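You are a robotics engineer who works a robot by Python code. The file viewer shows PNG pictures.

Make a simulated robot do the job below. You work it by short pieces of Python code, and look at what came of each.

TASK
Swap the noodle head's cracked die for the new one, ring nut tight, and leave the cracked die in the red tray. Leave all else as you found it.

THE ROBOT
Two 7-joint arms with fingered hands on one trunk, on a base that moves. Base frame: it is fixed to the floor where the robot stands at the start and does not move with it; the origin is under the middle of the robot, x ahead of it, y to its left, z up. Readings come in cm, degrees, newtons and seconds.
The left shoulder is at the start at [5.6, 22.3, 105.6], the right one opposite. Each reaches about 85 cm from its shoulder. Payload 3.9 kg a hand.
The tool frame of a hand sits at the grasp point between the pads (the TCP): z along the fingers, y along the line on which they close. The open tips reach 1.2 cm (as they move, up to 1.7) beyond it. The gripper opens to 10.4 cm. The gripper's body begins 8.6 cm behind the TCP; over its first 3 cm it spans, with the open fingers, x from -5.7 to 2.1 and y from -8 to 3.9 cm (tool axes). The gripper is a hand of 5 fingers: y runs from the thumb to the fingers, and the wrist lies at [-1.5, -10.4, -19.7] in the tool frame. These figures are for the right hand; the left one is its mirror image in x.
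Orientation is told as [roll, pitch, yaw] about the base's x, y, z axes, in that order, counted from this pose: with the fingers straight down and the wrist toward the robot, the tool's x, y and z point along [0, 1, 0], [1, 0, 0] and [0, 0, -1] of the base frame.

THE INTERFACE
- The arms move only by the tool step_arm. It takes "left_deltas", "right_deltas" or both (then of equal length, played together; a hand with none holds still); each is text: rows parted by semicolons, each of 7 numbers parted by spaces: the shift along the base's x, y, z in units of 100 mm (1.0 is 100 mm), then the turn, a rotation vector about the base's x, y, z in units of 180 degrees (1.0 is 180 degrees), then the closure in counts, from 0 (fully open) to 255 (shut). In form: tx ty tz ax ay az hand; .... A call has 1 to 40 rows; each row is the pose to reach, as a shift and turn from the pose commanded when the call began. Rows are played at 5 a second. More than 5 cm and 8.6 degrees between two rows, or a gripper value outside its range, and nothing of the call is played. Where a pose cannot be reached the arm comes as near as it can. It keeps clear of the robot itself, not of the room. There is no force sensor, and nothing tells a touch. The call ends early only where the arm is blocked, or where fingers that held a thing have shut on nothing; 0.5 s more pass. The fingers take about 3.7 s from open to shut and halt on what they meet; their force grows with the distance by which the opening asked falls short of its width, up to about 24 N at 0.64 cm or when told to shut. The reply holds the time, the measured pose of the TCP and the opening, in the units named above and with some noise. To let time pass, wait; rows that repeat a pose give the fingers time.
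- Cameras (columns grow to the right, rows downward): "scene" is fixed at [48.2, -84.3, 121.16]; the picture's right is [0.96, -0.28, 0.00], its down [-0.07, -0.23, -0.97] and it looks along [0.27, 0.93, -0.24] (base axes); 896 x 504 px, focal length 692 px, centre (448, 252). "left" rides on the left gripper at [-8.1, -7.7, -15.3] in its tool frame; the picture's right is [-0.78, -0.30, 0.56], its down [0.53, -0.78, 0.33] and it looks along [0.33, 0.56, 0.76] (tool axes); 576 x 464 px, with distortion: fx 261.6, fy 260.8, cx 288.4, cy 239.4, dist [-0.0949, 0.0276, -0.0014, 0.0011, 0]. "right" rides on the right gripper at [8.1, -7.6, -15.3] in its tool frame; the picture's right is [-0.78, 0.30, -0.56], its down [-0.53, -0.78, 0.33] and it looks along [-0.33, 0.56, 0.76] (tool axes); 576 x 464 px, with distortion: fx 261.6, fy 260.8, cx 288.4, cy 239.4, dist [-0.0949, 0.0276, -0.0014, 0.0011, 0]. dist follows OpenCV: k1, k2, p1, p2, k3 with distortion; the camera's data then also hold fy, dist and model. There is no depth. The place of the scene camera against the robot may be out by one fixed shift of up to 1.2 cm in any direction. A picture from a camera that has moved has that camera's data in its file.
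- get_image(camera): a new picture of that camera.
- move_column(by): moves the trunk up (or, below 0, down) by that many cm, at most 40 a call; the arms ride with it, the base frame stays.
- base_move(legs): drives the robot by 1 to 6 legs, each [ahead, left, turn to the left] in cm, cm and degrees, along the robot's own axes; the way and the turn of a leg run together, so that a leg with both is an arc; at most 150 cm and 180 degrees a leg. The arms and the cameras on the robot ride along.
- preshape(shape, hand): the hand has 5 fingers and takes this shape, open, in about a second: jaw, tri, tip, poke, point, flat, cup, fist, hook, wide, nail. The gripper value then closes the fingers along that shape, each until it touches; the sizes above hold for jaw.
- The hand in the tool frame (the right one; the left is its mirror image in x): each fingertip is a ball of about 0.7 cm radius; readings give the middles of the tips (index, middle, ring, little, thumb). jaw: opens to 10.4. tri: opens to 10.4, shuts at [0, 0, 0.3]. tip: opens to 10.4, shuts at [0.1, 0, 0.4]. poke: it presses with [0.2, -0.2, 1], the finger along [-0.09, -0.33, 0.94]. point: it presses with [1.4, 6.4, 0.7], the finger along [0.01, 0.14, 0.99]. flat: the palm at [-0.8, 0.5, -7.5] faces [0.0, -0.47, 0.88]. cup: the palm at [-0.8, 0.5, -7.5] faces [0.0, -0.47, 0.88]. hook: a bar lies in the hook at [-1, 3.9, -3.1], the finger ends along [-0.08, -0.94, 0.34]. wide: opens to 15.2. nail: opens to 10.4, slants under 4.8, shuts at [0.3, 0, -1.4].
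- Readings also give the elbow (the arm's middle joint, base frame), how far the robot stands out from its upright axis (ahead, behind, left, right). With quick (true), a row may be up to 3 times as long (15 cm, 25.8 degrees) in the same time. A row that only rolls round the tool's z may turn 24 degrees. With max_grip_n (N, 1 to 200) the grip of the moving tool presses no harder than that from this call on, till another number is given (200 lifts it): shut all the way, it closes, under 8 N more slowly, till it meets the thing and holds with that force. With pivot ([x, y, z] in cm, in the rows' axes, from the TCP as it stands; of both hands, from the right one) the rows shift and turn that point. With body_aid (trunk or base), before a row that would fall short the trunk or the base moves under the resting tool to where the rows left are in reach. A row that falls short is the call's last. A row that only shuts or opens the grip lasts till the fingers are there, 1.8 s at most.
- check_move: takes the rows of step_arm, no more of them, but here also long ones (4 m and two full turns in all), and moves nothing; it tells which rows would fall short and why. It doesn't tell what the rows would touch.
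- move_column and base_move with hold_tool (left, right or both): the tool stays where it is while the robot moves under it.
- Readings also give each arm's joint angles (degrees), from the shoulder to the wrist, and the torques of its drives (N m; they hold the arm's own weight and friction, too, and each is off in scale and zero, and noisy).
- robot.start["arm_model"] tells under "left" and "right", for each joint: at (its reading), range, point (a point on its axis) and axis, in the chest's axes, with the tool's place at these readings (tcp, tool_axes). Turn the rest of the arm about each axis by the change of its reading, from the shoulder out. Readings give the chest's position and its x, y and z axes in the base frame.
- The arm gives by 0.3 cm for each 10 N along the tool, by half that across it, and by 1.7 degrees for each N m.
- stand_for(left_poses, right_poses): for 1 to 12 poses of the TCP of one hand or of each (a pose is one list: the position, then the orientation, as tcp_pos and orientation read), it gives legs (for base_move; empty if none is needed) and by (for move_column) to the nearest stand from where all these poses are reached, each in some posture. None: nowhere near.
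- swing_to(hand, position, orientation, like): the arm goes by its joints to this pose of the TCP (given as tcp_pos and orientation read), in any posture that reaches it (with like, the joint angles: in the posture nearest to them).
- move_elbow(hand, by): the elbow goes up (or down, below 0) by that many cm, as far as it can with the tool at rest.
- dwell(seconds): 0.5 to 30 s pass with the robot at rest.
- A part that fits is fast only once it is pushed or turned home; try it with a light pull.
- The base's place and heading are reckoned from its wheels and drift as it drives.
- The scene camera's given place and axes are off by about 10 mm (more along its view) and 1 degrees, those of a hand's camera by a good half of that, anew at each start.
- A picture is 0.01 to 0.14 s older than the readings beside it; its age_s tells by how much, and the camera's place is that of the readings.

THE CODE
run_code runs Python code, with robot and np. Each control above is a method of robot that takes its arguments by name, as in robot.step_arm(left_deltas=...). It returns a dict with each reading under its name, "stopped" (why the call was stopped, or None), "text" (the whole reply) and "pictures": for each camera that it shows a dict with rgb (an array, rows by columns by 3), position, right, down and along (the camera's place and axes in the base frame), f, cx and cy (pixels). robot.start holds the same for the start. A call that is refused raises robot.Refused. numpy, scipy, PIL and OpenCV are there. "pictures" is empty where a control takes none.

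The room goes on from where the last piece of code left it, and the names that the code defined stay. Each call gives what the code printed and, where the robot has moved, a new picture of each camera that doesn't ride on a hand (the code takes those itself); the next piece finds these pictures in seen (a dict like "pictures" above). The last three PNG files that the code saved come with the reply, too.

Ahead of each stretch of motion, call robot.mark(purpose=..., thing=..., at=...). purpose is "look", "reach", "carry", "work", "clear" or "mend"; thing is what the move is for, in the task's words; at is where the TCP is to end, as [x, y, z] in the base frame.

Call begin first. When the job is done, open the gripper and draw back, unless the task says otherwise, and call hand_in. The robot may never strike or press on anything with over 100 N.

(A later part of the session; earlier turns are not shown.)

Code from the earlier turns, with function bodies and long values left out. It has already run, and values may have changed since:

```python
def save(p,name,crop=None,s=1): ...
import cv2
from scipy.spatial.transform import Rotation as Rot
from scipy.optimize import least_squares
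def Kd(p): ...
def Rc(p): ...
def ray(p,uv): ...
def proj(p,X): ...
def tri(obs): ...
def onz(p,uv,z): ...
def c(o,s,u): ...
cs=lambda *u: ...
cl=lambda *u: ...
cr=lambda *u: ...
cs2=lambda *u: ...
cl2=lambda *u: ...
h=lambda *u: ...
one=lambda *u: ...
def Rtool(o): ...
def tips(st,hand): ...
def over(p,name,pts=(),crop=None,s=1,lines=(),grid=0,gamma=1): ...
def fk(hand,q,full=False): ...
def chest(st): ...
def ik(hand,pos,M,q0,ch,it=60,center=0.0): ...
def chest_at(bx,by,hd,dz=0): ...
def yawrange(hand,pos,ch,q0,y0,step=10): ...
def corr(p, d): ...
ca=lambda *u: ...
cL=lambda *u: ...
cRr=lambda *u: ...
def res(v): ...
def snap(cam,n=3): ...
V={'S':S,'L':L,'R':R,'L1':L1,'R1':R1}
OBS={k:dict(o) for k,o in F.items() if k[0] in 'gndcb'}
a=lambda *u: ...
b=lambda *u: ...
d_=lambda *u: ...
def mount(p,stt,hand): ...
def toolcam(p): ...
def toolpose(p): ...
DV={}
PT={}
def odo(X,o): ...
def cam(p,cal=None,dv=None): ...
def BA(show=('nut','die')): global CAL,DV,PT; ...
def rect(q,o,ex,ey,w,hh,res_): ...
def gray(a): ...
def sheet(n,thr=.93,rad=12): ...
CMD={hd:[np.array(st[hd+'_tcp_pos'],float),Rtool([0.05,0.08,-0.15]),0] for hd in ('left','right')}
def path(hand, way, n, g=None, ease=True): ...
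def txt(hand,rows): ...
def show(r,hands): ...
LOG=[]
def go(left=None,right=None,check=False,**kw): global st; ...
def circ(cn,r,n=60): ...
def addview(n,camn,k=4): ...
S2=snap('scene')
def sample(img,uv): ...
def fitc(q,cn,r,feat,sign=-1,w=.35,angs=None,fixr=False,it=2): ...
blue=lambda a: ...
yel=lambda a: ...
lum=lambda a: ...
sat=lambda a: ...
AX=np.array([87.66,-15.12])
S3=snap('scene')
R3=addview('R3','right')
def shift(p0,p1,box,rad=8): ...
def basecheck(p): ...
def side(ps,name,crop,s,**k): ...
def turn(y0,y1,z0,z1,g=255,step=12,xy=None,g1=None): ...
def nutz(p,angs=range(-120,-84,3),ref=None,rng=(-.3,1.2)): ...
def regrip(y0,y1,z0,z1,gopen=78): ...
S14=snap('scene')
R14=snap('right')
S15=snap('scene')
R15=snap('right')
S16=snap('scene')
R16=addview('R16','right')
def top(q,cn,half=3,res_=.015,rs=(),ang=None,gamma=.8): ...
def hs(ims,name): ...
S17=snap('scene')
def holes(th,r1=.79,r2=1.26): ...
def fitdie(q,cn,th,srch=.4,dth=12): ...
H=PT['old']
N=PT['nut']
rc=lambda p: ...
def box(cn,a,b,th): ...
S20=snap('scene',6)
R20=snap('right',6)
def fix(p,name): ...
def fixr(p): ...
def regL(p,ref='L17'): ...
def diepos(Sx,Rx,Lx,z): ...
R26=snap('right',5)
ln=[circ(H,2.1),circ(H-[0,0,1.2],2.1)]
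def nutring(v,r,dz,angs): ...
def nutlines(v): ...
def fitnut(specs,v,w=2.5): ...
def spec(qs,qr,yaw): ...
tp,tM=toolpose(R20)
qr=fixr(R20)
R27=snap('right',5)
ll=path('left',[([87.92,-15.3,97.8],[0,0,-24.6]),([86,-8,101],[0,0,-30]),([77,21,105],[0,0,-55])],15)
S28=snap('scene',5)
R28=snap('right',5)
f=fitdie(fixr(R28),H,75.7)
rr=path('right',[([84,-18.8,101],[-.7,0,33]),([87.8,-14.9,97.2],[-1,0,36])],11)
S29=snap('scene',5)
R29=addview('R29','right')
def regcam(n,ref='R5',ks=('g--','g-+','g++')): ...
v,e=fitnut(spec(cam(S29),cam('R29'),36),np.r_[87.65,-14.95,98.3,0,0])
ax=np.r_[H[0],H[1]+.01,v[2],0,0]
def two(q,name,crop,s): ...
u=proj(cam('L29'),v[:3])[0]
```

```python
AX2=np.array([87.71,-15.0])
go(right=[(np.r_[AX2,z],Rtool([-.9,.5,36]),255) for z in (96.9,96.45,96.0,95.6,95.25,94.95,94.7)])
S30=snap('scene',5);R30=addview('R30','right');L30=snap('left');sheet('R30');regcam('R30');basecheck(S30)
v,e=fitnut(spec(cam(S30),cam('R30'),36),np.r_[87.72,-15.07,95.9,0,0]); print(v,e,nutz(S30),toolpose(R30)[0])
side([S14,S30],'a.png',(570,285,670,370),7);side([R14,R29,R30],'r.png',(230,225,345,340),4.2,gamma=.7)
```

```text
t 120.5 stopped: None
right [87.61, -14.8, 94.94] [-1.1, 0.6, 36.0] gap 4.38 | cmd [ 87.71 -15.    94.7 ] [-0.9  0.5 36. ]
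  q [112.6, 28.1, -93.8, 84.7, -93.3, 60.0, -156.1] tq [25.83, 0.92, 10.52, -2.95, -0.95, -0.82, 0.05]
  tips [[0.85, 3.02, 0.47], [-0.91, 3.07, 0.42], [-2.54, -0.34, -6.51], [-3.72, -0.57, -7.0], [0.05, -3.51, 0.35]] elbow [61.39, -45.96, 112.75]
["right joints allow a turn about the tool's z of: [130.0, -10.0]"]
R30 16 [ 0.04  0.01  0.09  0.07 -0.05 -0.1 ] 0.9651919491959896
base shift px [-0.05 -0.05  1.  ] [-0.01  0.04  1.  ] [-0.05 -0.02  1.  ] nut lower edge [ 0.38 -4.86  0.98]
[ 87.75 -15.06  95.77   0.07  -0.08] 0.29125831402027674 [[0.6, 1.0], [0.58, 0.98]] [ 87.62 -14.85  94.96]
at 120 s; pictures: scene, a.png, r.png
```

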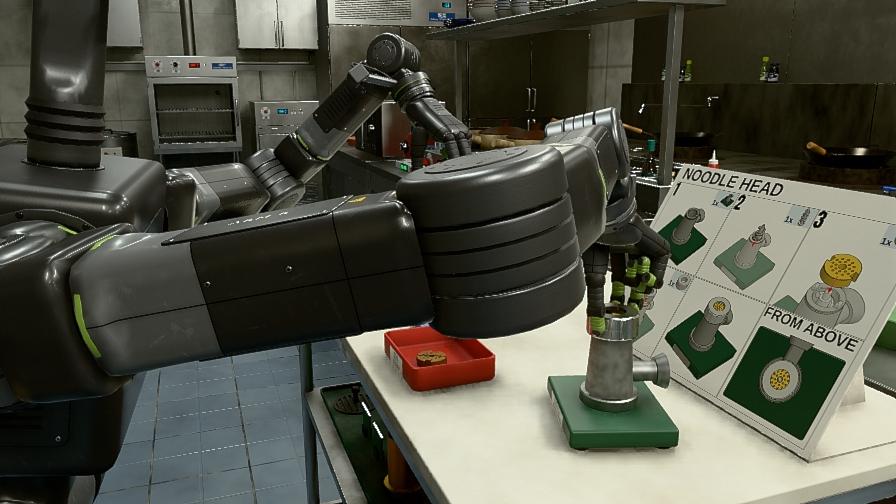

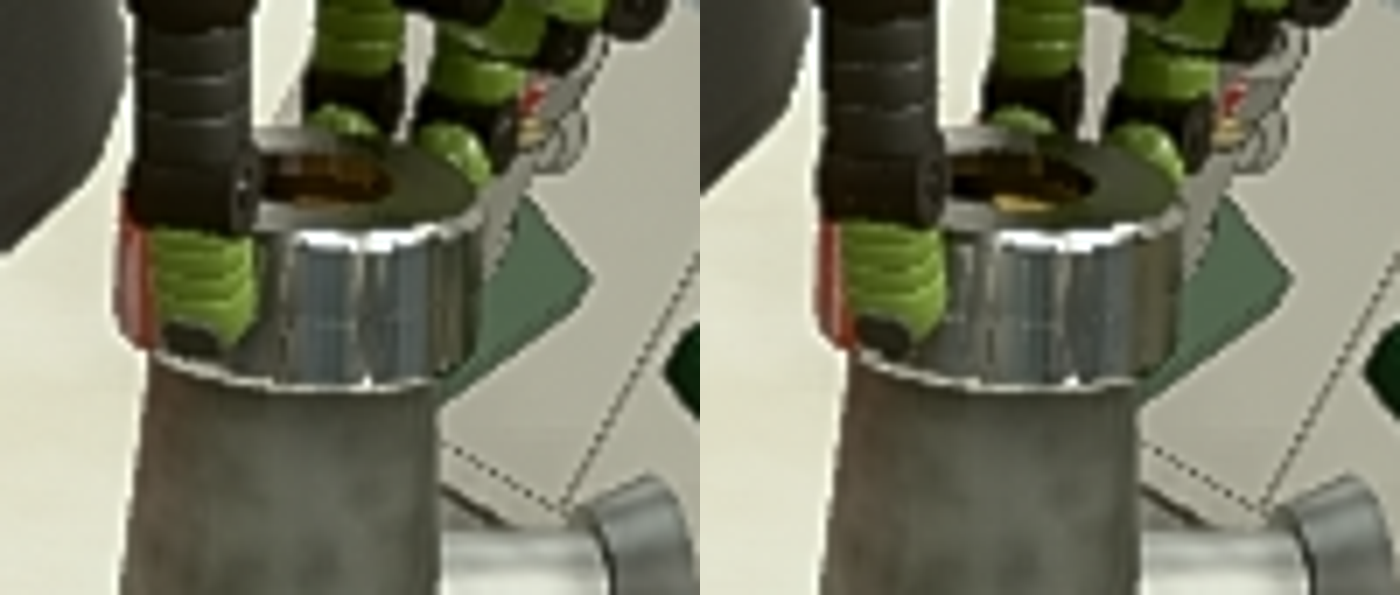

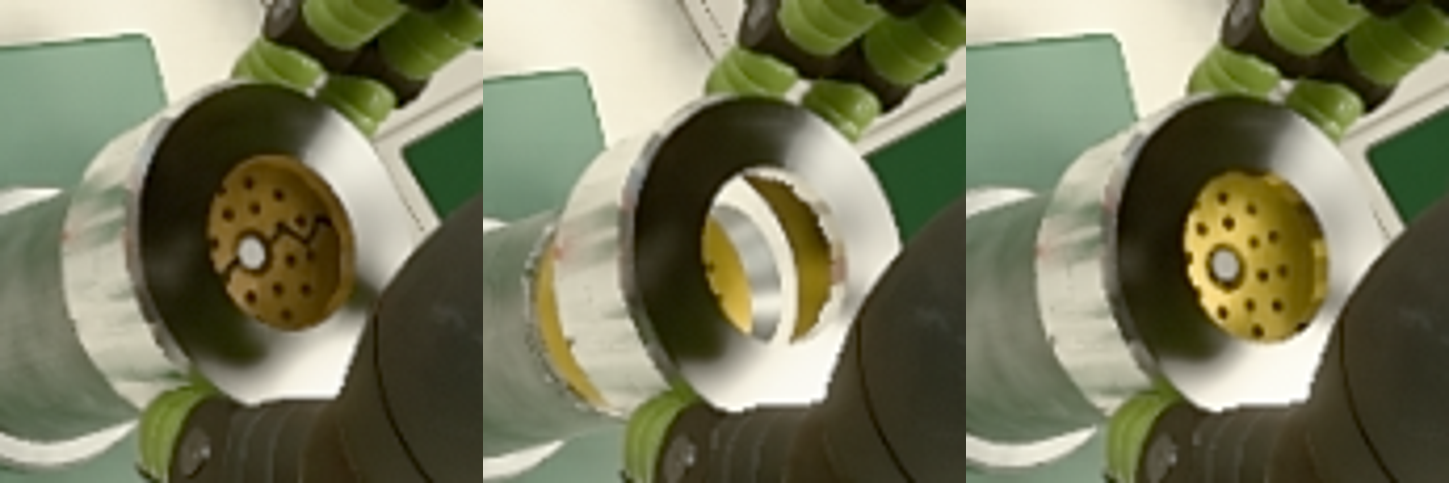

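```python
robot.mark(purpose='work',thing='ring nut (screw on)',at=[87.7,-15.1,94.1])
p0,M0,_=CMD['right']; n=16; w=np.ones(n); w[0]=w[-1]=.5; t=np.cumsum(w)/w.sum(); rr=[]
for s_ in t:
    Rz=Rot.from_euler('z',-120*s_,degrees=True).as_matrix(); a0=np.r_[AX,0]
    rr.append((a0+Rz@(p0-a0)-[0,0,min(.12,s_*1.2)+.07*s_],Rz@M0,255))
go(right=rr)
S31=snap('scene');R31=snap('right');basecheck(S31);print(toolpose(R31)[0],nutz(S31,range(-165,-125,3)))
side([cam(S30),cam(S31)],'a.png',(570,285,670,370),7,lines=[circ(N,1.47),circ(N-[0,0,2.6],2.85)]);side([R30,R31],'r.png',(230,225,345,340),5,gamma=.7)
```

```text
t 123.9 stopped: None
right [87.8, -15.21, 94.83] [-0.8, 0.1, -84.1] gap 4.41 | cmd [ 87.74 -15.22  94.51] [ -0.9   0.5 -84. ]
  q [114.0, -6.2, -101.4, 44.3, -99.2, 116.0, -54.1] tq [26.01, 0.41, 5.64, -2.08, 0.27, 1.46, -0.05]
  tips [[0.85, 3.02, 0.47], [-0.91, 3.07, 0.42], [-2.54, -0.34, -6.51], [-3.72, -0.57, -7.0], [0.05, -3.51, 0.35]] elbow [63.74, -26.85, 113.24]
["right joints allow a turn about the tool's z of: [10.0, -120.0]"]
base shift px [-0.   -0.03  1.  ] [-0.    0.01  1.  ] [-0.   -0.01  1.  ] nut lower edge [ 0.33 -4.18  0.99]
[ 87.93 -15.18  94.94] [[0.53, 1.0], [0.56, 0.62]]
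at 124 s; pictures: scene, a.png, r.png
```

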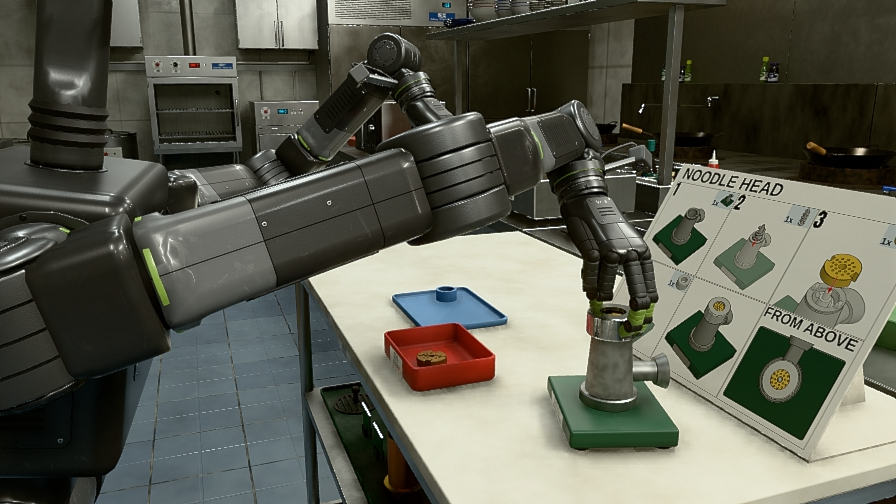

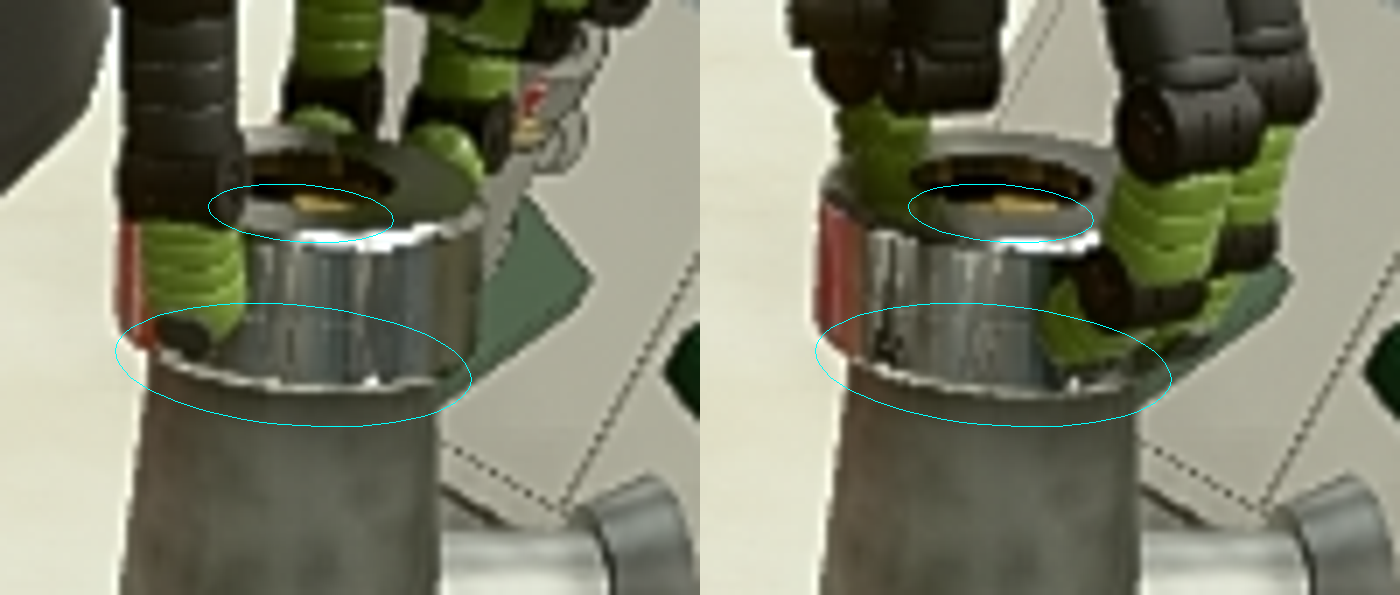

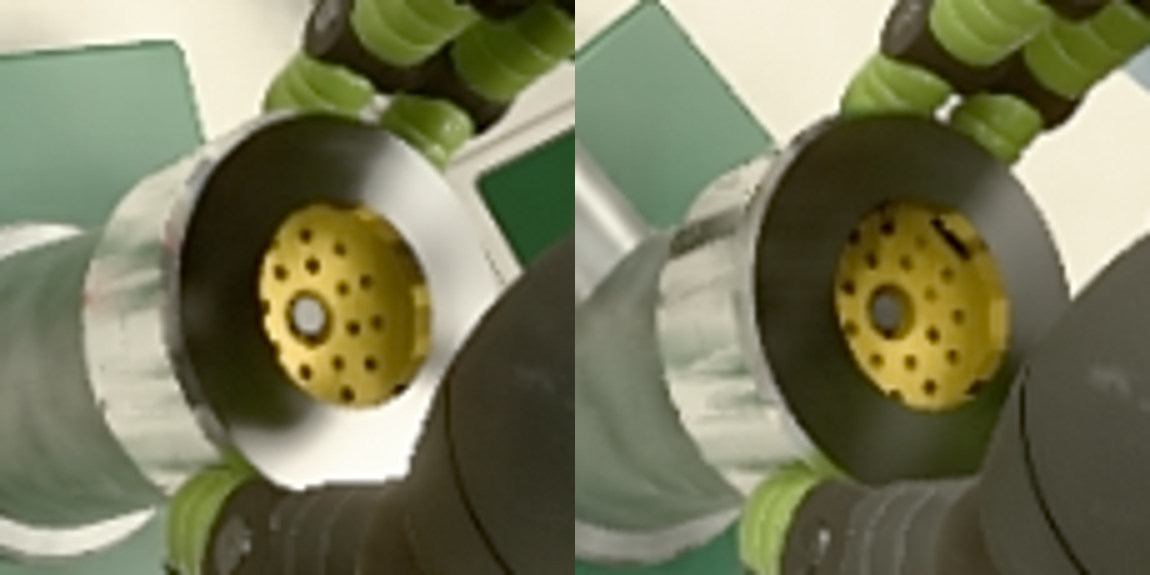

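```python
def tstroke(hgt,y_from=-80,y_end=-80,dz=-.15,press=.03,step=12):
    z=94.1+hgt+dz; rr=[(CMD['right'][0].copy(),CMD['right'][1],78)]+turn(y_from,40,z,z,78,step=15)
    rr+=[(rr[-1][0],rr[-1][1],255)]+turn(40,y_end,z,z-(40-y_end)/360*.2-press,step=step)
    go(right=rr); Sx=snap('scene');Rx=snap('right');basecheck(Sx); hh=nutz(Sx,range(-165,-125,3)); print(toolpose(Rx)[0],hh); return Sx,Rx,hh[0][0]
S32,R32,hgt=tstroke(.53,-84)
side([cam(S31),cam(S32)],'a.png',(570,285,670,370),7,lines=[circ(N,1.47),circ(N-[0,0,2.6],2.85)]);side([R3,R32],'r.png',(230,225,345,340),5,gamma=.7)
```

```text
t 131.1 stopped: None
right [87.6, -15.17, 94.53] [0.0, -0.4, -80.0] gap 4.56 | cmd [ 87.66 -15.12  94.38] [  0.   0. -80.]
  q [114.8, -4.2, -102.5, 50.1, -98.8, 113.7, -53.8] tq [27.9, 0.99, 6.67, -3.65, -1.02, 0.01, 0.07]
  tips [[0.93, 3.23, 0.36], [-0.91, 3.19, 0.38], [-2.51, -0.54, -6.54], [-3.72, -0.6, -7.14], [0.06, -3.37, 0.32]] elbow [64.01, -28.13, 113.68]
["right joints allow a turn about the tool's z of: [20.0, -120.0]"]
base shift px [-0.03 -0.05  1.  ] [0.   0.01 1.  ] [-0.02 -0.    1.  ] nut lower edge [ 0.26 -3.63  0.99]
[ 87.69 -15.02  94.51] [[0.46, 1.0], [0.49, 0.82]]
at 131 s; pictures: scene, a.png, r.png
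```

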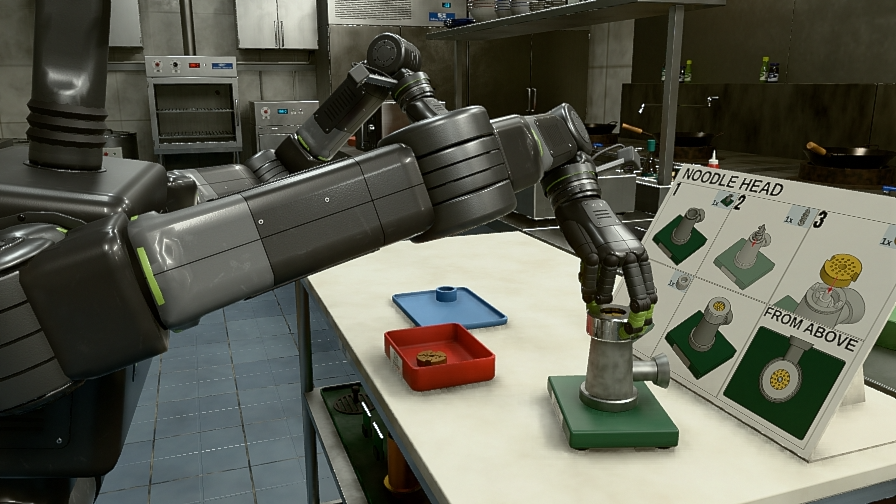

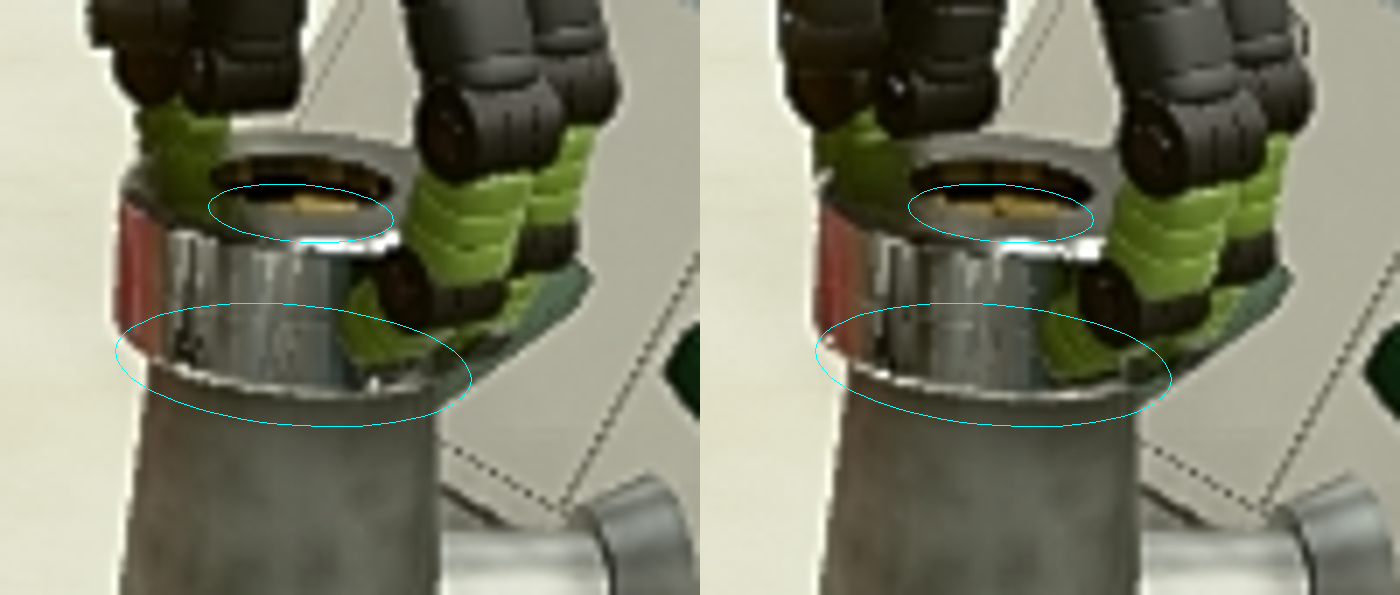

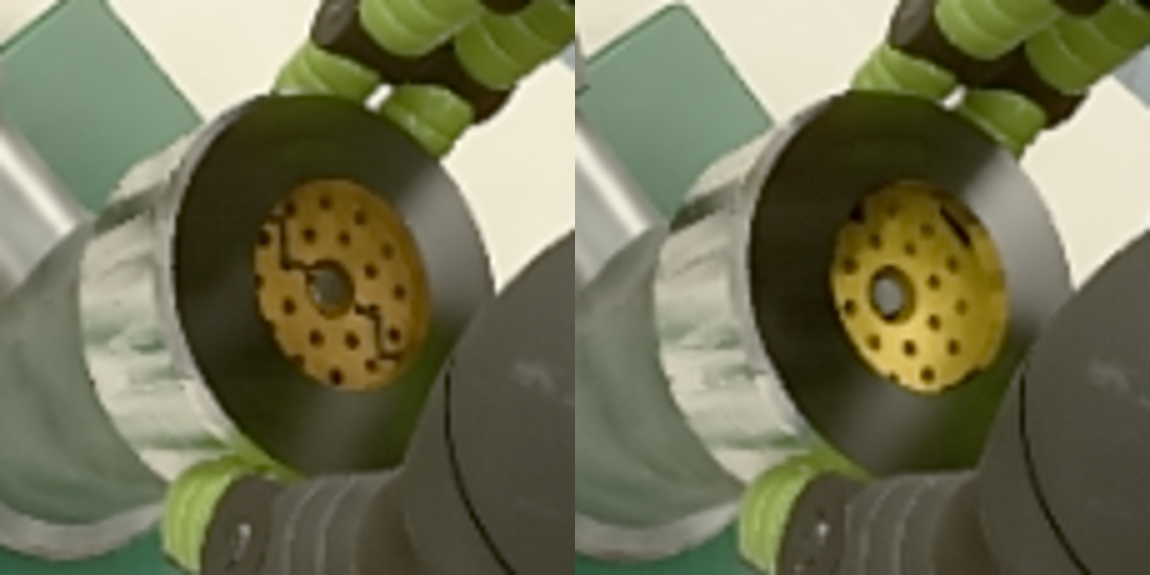

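```python
HS=[]
for k in range(6):
    h0=hgt; Sx,Rx,hgt=tstroke(hgt); HS.append((Sx,Rx,hgt))
    b_=shift(S2,Sx,(560,420,590,455))
    if not .025<h0-hgt<.11 or hgt<.1 or abs(b_[:2]).max()>.6: break
side([cam(S2),cam(Sx)],'a.png',(570,285,670,370),7,lines=[circ(N,1.47),circ(N-[0,0,2.6],2.85)]);side([R3,Rx],'r.png',(230,225,345,340),5,gamma=.7)
```

```text
t 138.3 stopped: None
right [87.61, -15.17, 94.52] [-0.1, -0.1, -80.3] gap 4.43 | cmd [ 87.66 -15.12  94.31] [  0.   0. -80.]
  q [115.1, -4.3, -103.2, 49.8, -97.9, 113.4, -53.7] tq [26.08, 1.12, 6.3, -2.61, -0.51, 0.38, 0.08]
  tips [[0.99, 3.05, 0.39], [-0.91, 3.19, 0.38], [-2.54, -0.46, -6.5], [-3.72, -0.6, -7.14], [0.08, -3.37, 0.3]] elbow [63.73, -27.88, 113.6]
["right joints allow a turn about the tool's z of: [20.0, -120.0]"]
base shift px [-0.03 -0.05  1.  ] [-0.    0.01  1.  ] [-0.02  0.    1.  ] nut lower edge [ 0.23 -2.99  0.99]
[ 87.73 -15.06  94.41] [[0.39, 1.0], [0.41, 0.66]]
t 145.3 stopped: None
right [87.69, -15.03, 94.36] [0.1, -0.1, -80.1] gap 4.56 | cmd [ 87.66 -15.12  94.24] [  0.   0. -80.]
  q [114.0, -4.2, -101.6, 49.7, -99.9, 114.0, -53.9] tq [26.97, 0.39, 7.15, -2.99, -0.47, -0.02, 0.09]
  tips [[0.87, 3.16, 0.37], [-0.91, 3.19, 0.38], [-2.6, -0.42, -6.59], [-3.74, -0.56, -7.01], [0.08, -3.37, 0.3]] elbow [63.8, -28.1, 113.46]
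["right joints allow a turn about the tool's z of: [20.0, -120.0]"]
base shift px [-0.03 -0.06  1.  ] [-0.    0.01  1.  ] [-0.02 -0.01  1.  ] nut lower edge [ 0.19 -2.39  0.99]
[ 87.7  -14.9   94.39] [[0.32, 1.0], [0.35, 0.79]]
t 152.4 stopped: None
right [87.73, -15.03, 94.34] [-0.2, 0.1, -80.2] gap 4.64 | cmd [ 87.66 -15.12  94.17] [  0.   0. -80.]
  q [114.8, -4.7, -103.8, 49.0, -97.5, 112.9, -54.2] tq [26.06, 0.44, 5.83, -3.03, -0.41, 0.41, 0.09]
  tips [[0.87, 3.16, 0.37], [-0.91, 3.19, 0.38], [-2.53, -0.53, -6.49], [-3.69, -0.59, -7.07], [-0.05, -3.37, 0.29]] elbow [63.87, -27.61, 113.97]
["right joints allow a turn about the tool's z of: [20.0, -120.0]"]
base shift px [ 0.   -0.06  1.  ] [-0.    0.01  1.  ] [-0.   -0.01  1.  ] nut lower edge [ 0.15 -2.09  0.99]
[ 87.85 -15.01  94.46] [[0.27, 1.0], [0.79, 0.87]]
t 159.4 stopped: None
right [87.69, -14.98, 94.33] [-0.3, -0.1, -80.1] gap 4.61 | cmd [ 87.66 -15.12  94.12] [  0.   0. -80.]
  q [114.9, -4.6, -103.8, 49.1, -97.5, 113.0, -54.1] tq [26.3, 0.53, 6.21, -3.23, -0.46, 0.09, 0.06]
  tips [[0.87, 3.16, 0.37], [-0.91, 3.19, 0.38], [-2.5, -0.31, -6.46], [-3.7, -0.49, -7.16], [-0.05, -3.37, 0.29]] elbow [64.08, -27.84, 114.12]
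["right joints allow a turn about the tool's z of: [20.0, -120.0]"]
base shift px [-0.   -0.05  1.  ] [-0.    0.01  1.  ] [-0.   -0.02  1.  ] nut lower edge [ 0.15 -1.4   0.99]
[ 87.64 -15.03  94.41] [[0.19, 1.0], [0.74, 0.78]]
t 166.4 stopped: None
right [87.69, -15.02, 94.24] [0.0, -0.1, -80.3] gap 4.61 | cmd [ 87.66 -15.12  94.04] [  0.   0. -80.]
  q [114.0, -4.6, -102.3, 49.1, -99.3, 113.7, -54.0] tq [26.54, 0.23, 6.32, -2.85, -0.34, 0.22, 0.08]
  tips [[0.87, 3.16, 0.37], [-0.91, 3.19, 0.38], [-2.41, -0.5, -6.44], [-3.7, -0.6, -7.01], [-0.05, -3.37, 0.29]] elbow [64.14, -27.69, 113.56]
["right joints allow a turn about the tool's z of: [20.0, -120.0]"]
base shift px [-0.   -0.06  1.  ] [-0.    0.01  1.  ] [-0.   -0.02  1.  ] nut lower edge [ 0.04 -0.85  0.99]
[ 87.82 -14.9   94.28] [[0.13, 1.0], [0.14, 0.88]]
t 173.4 stopped: None
right [87.5, -15.06, 94.13] [0.1, -0.4, -80.1] gap 4.55 | cmd [ 87.66 -15.12  93.98] [  0.   0. -80.]
  q [114.9, -4.6, -103.8, 49.7, -97.9, 113.1, -53.7] tq [27.4, 1.11, 5.98, -4.14, -1.37, -0.24, 0.19]
  tips [[0.91, 3.31, 0.44], [-0.91, 3.19, 0.38], [-2.41, -0.5, -6.44], [-3.74, -0.56, -7.12], [-0.04, -3.32, 0.3]] elbow [63.9, -27.98, 113.66]
["right joints allow a turn about the tool's z of: [20.0, -120.0]"]
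base shift px [-0.   -0.06  1.  ] [-0.    0.01  1.  ] [-0.   -0.02  1.  ] nut lower edge [ 0.01 -0.38  0.99]
[ 87.65 -14.95  94.15] [[0.06, 1.0], [0.1, 0.91]]
at 173 s; pictures: scene, a.png, r.png
```

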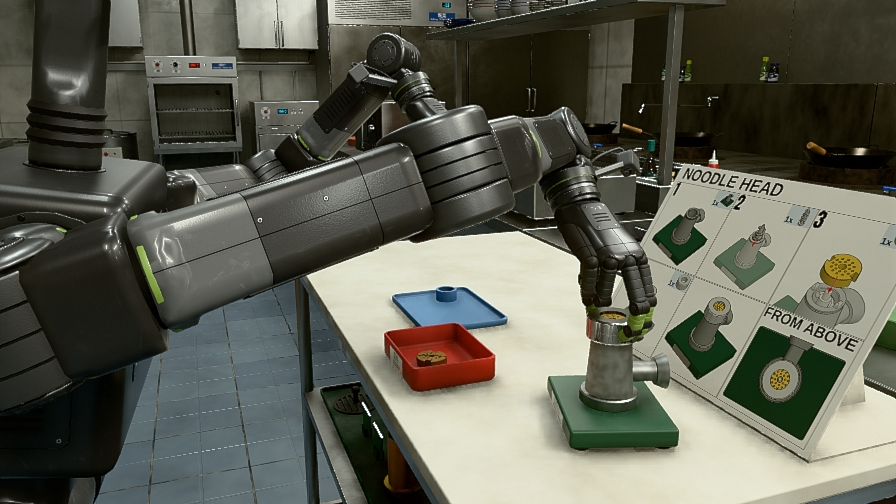

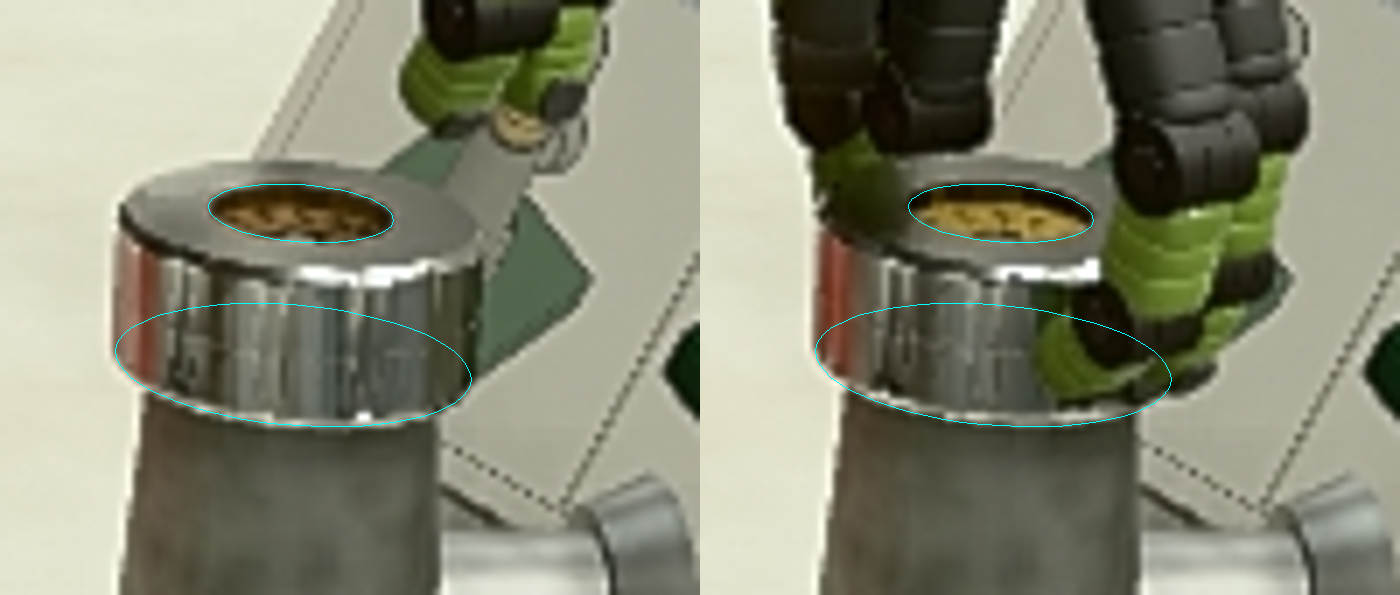

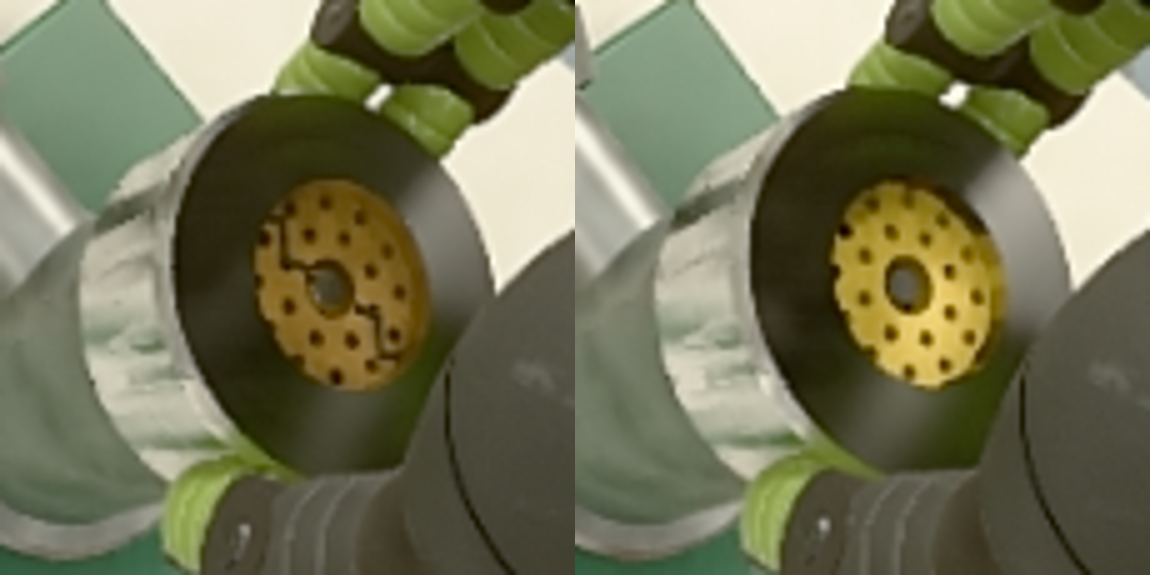

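```python
S40,R40,hgt=tstroke(hgt,y_end=-80,step=9)
def wrench(stt,base):
    cp_,cR_=chest(stt); x,M,P,A=fk('right',stt['right_joint angles'],True); J=np.vstack([cR_@np.cross(A,x-P).T/100,cR_@A.T]); sg=np.array([.5,.4,.3,.2,.07,.07,.04])
    return np.linalg.lstsq(J.T/sg[:,None],(np.array(stt['right_joint torques'])-base)/sg,rcond=None)[0]
base=np.mean([l[0]['right_joint torques'] for l in LOG[-8:-1]],0)
for l in LOG[-8:]: print(wrench(l[0],base))
side([cam(S3),cam(S40)],'a.png',(570,285,670,370),7);side([R3,Rx,R40],'r.png',(230,225,345,340),4.2,gamma=.7)
```

```text
t 181.2 stopped: None
right [87.64, -15.04, 94.16] [-0.3, 0.0, -80.0] gap 4.58 | cmd [ 87.66 -15.12  93.91] [  0.   0. -80.]
  q [113.7, -4.3, -101.7, 49.4, -100.0, 113.8, -54.3] tq [26.08, 0.42, 6.05, -2.65, -0.26, 0.19, 0.05]
  tips [[0.84, 3.21, 0.44], [-0.91, 3.19, 0.38], [-2.41, -0.5, -6.44], [-3.64, -0.65, -6.96], [-0.06, -3.39, 0.33]] elbow [63.9, -28.07, 113.25]
["right joints allow a turn about the tool's z of: [20.0, -120.0]"]
base shift px [-0.01 -0.05  1.  ] [-0.01  0.01  1.  ] [-0.   -0.02  1.  ] nut lower edge [-0.13  0.19  0.99]
[ 87.61 -14.97  94.18] [[-0.01, 1.0], [0.03, 0.93]]
[ 2.15  0.34  2.28 -0.05  0.21 -0.01]
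[-5.72 -3.56 -1.41  0.5  -0.93  0.52]
[-1.68  0.05  0.85  0.33 -0.25  0.17]
[-0.44  0.39 -1.33 -0.23  0.18 -0.2 ]
[ 0.99  0.78 -0.73 -0.07  0.29 -0.15]
[-1.93  0.14 -0.61  0.07 -0.14  0.04]
[ 6.76  1.91  0.95 -0.54  0.67 -0.39]
[-3.43 -1.16 -1.86  0.27 -0.43  0.24]
at 181 s; pictures: scene, a.png, r.png
```

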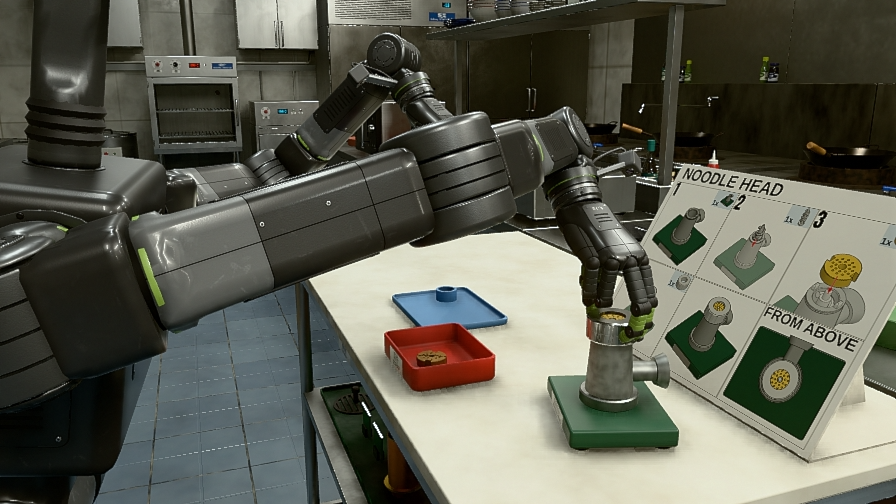

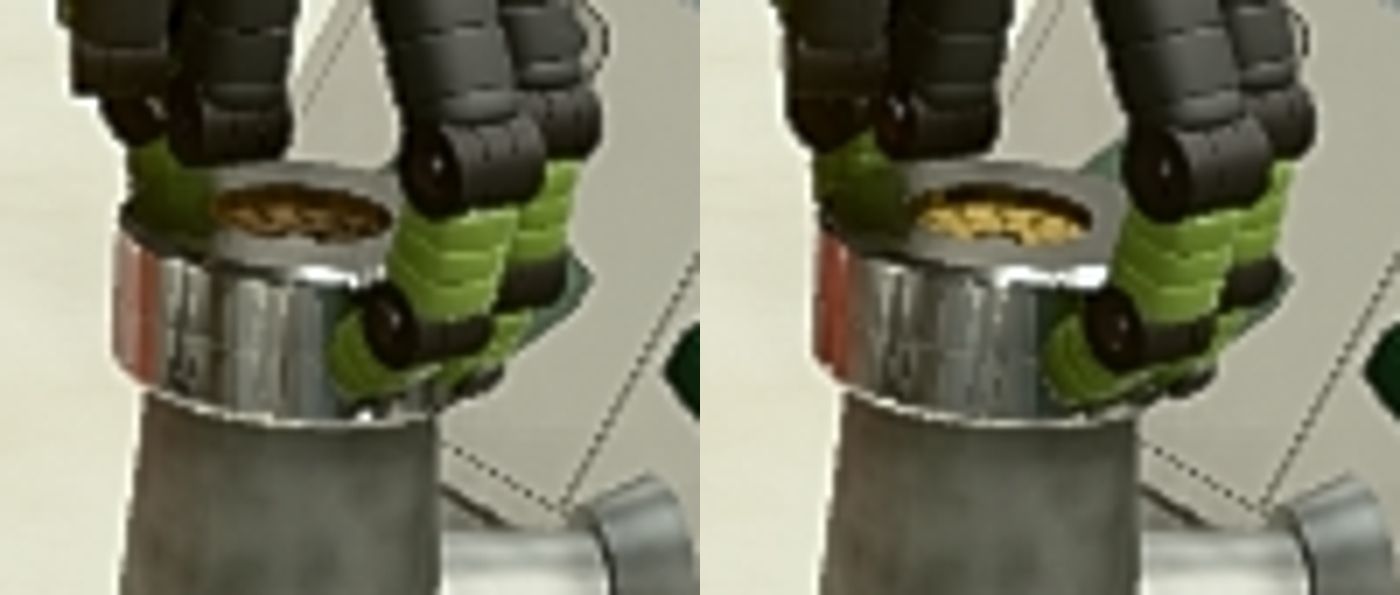

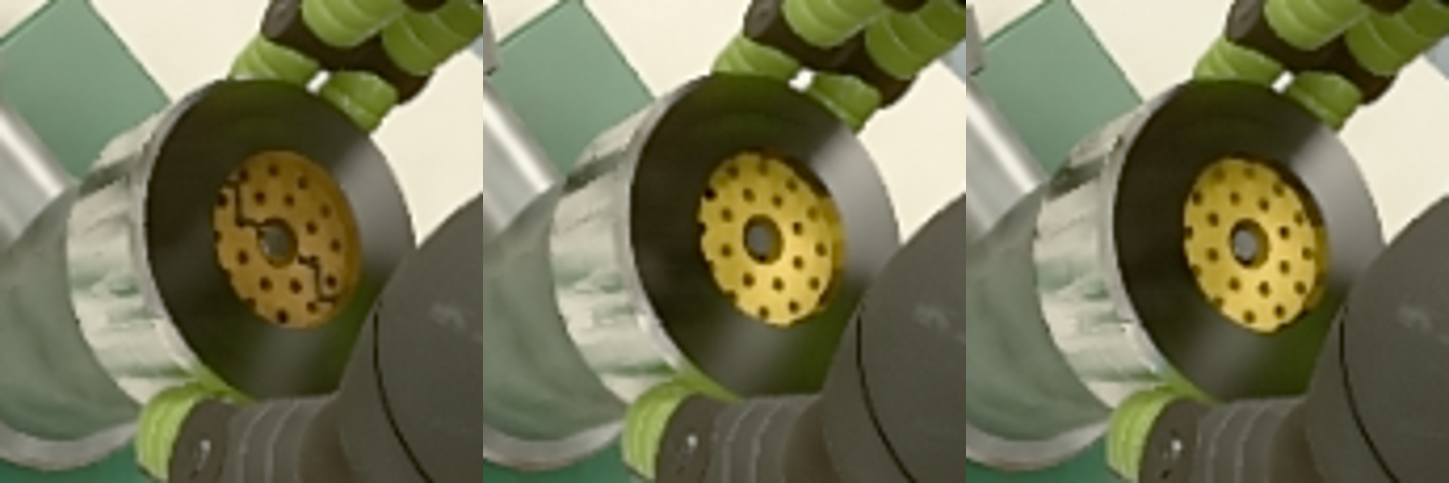

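```python
robot.mark(purpose='work',thing='ring nut (tighten)',at=[87.7,-15.1,94.0])
rr=[(CMD['right'][0].copy(),CMD['right'][1],78)]+turn(-80,10,93.95,93.95,78,step=15); rr+=[(rr[-1][0],rr[-1][1],255)]
go(right=rr); T0=(snap('scene',5),snap('right'),snap('left',5),dict(LOG[-1][0]))
go(right=turn(10,-12,93.95,93.92,step=5)); T1=(snap('scene',5),snap('right'),snap('left',5),dict(LOG[-1][0]))
basecheck(T1[0]);print(nutz(T0[0]),nutz(T1[0]))
side([S2,T0[0],T1[0]],'a.png',(580,300,648,355),7);side([T0[1],T1[1]],'r.png',(230,225,345,340),6,gamma=.7)
u=proj(cam('L29'),N)[0];lc=(u[0]-25,u[1]-20,u[0]+35,u[1]+35);side([T0[2],T1[2]],'l.png',lc,10)
```

```text
t 185.7 stopped: None
right [87.57, -14.98, 94.18] [-0.3, 0.0, 9.8] gap 4.71 | cmd [ 87.66 -15.12  93.95] [ 0.  0. 10.]
  q [115.4, 25.0, -98.2, 89.2, -106.7, 68.1, -120.5] tq [24.9, -0.05, 10.78, -3.34, -0.78, -0.58, 0.03]
  tips [[0.84, 3.21, 0.44], [-1.02, 3.19, 0.39], [-2.51, -0.73, -6.04], [-3.62, -0.68, -6.64], [-0.06, -3.39, 0.33]] elbow [61.8, -44.56, 114.1]
["right joints allow a turn about the tool's z of: [110.0, -30.0]"]
t 187.3 stopped: None
right [87.58, -14.98, 94.15] [0.0, 0.0, -12.1] gap 4.56 | cmd [ 87.66 -15.12  93.92] [  0.   0. -12.]
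  q [117.0, 19.2, -100.3, 86.8, -109.6, 79.9, -98.0] tq [23.67, -0.26, 7.81, -2.85, -0.43, 0.03, 0.1]
  tips [[0.84, 3.21, 0.44], [-0.81, 3.23, 0.41], [-2.55, -0.42, -6.48], [-3.68, -0.62, -7.04], [-0.11, -3.28, 0.31]] elbow [62.91, -41.08, 115.18]
["right joints allow a turn about the tool's z of: [90.0, -50.0]"]
base shift px [-0.   -0.07  1.  ] [-0.02  0.03  1.  ] [-0.01 -0.04  1.  ] nut lower edge [-0.01  0.93  0.97]
[[0.0, 0.99], [-0.01, 1.0]] [[-0.01, 0.99], [-0.02, 0.99]]
at 187 s; pictures: scene, a.png, r.png, l.png
```

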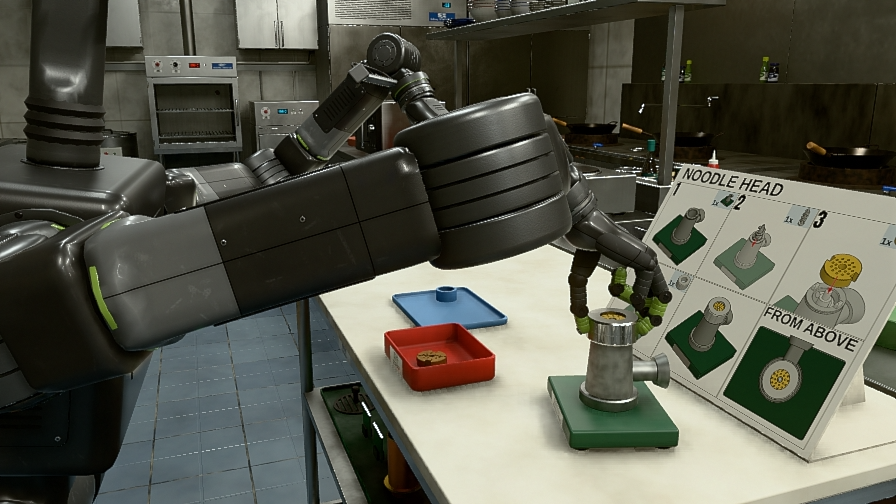

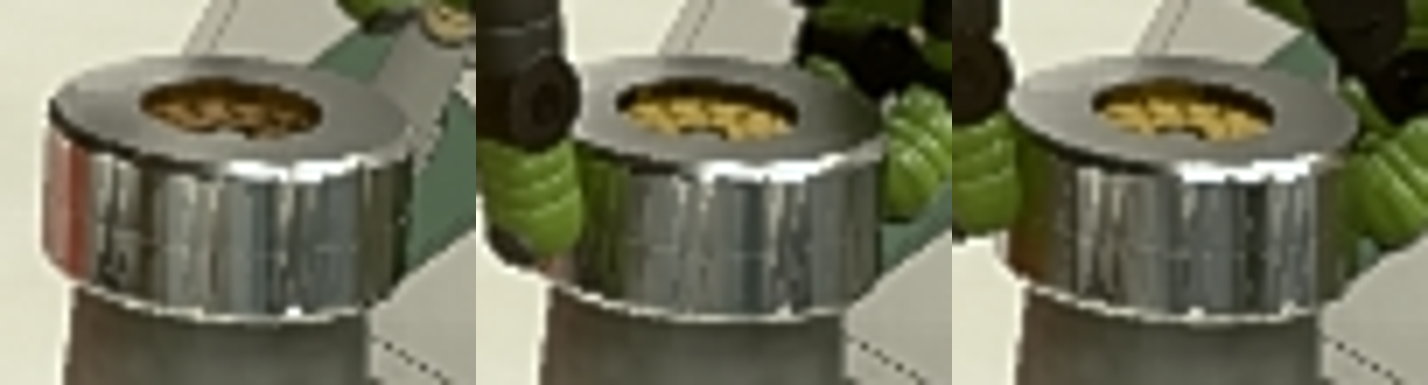

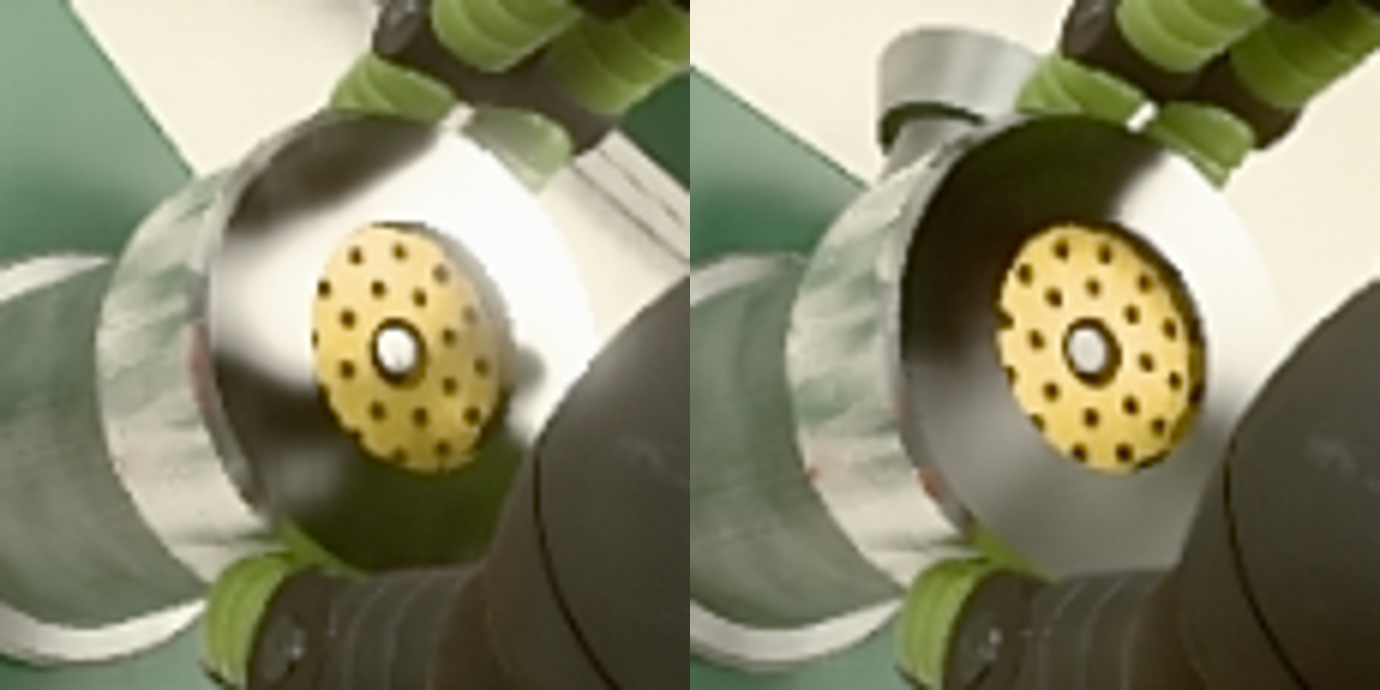

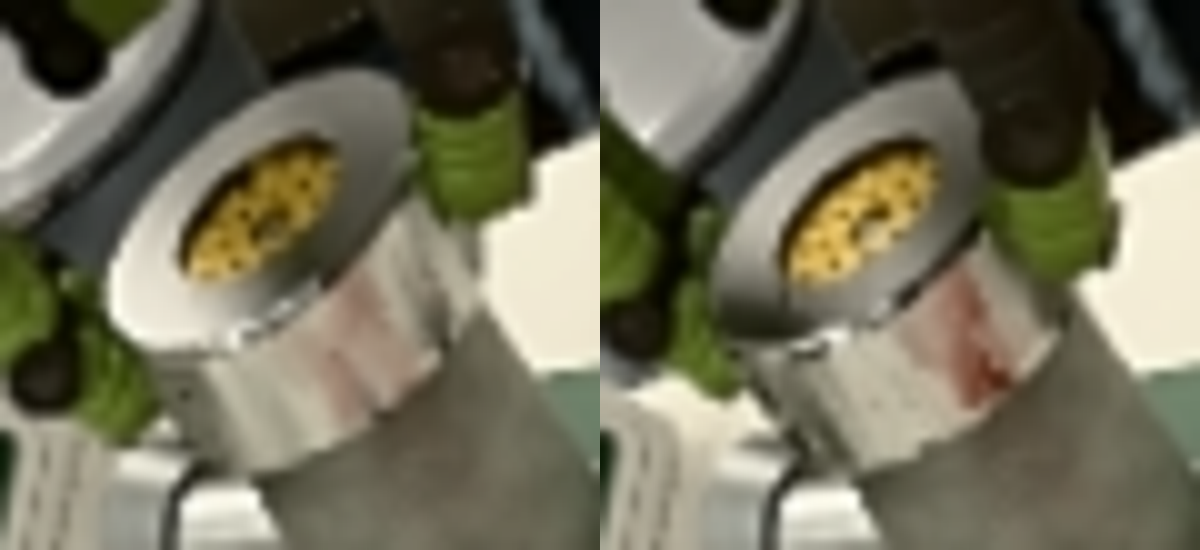

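```python
go(right=turn(-12,-34,93.92,93.92,step=5)); T2=(snap('scene',5),snap('right'),snap('left',5),dict(LOG[-1][0]))
basecheck(T2[0]);print(nutz(T2[0],range(-135,-99,3)),nutz(T1[0],range(-135,-99,3)))
side([T0[0],T1[0],T2[0]],'a.png',(580,300,648,355),7);side([T1[1],T2[1]],'r.png',(230,225,345,340),6,gamma=.7)
side([T0[2],T1[2],T2[2]],'l.png',lc,8)
```

```text
t 188.9 stopped: None
right [87.6, -14.96, 94.15] [0.0, -0.2, -33.5] gap 4.51 | cmd [ 87.66 -15.12  93.92] [  0.   0. -34.]
  q [117.4, 12.1, -101.6, 79.8, -107.7, 91.9, -80.7] tq [24.88, 0.73, 7.98, -3.12, -0.46, 0.74, 0.25]
  tips [[1.1, 3.15, 0.4], [-0.86, 3.36, 0.47], [-2.45, -0.37, -6.49], [-3.68, -0.62, -7.04], [-0.21, -3.31, 0.36]] elbow [63.25, -37.51, 115.35]
["right joints allow a turn about the tool's z of: [60.0, -80.0]"]
base shift px [-0.05 -0.13  1.  ] [-0.01  0.03  1.  ] [ 0.01 -0.03  1.  ] nut lower edge [-0.22  0.27  0.99]
[[-0.01, 1.0], [-0.01, 1.0]] [[0.0, 1.0], [-0.06, 0.97]]
at 189 s; pictures: scene, a.png, r.png, l.png
```

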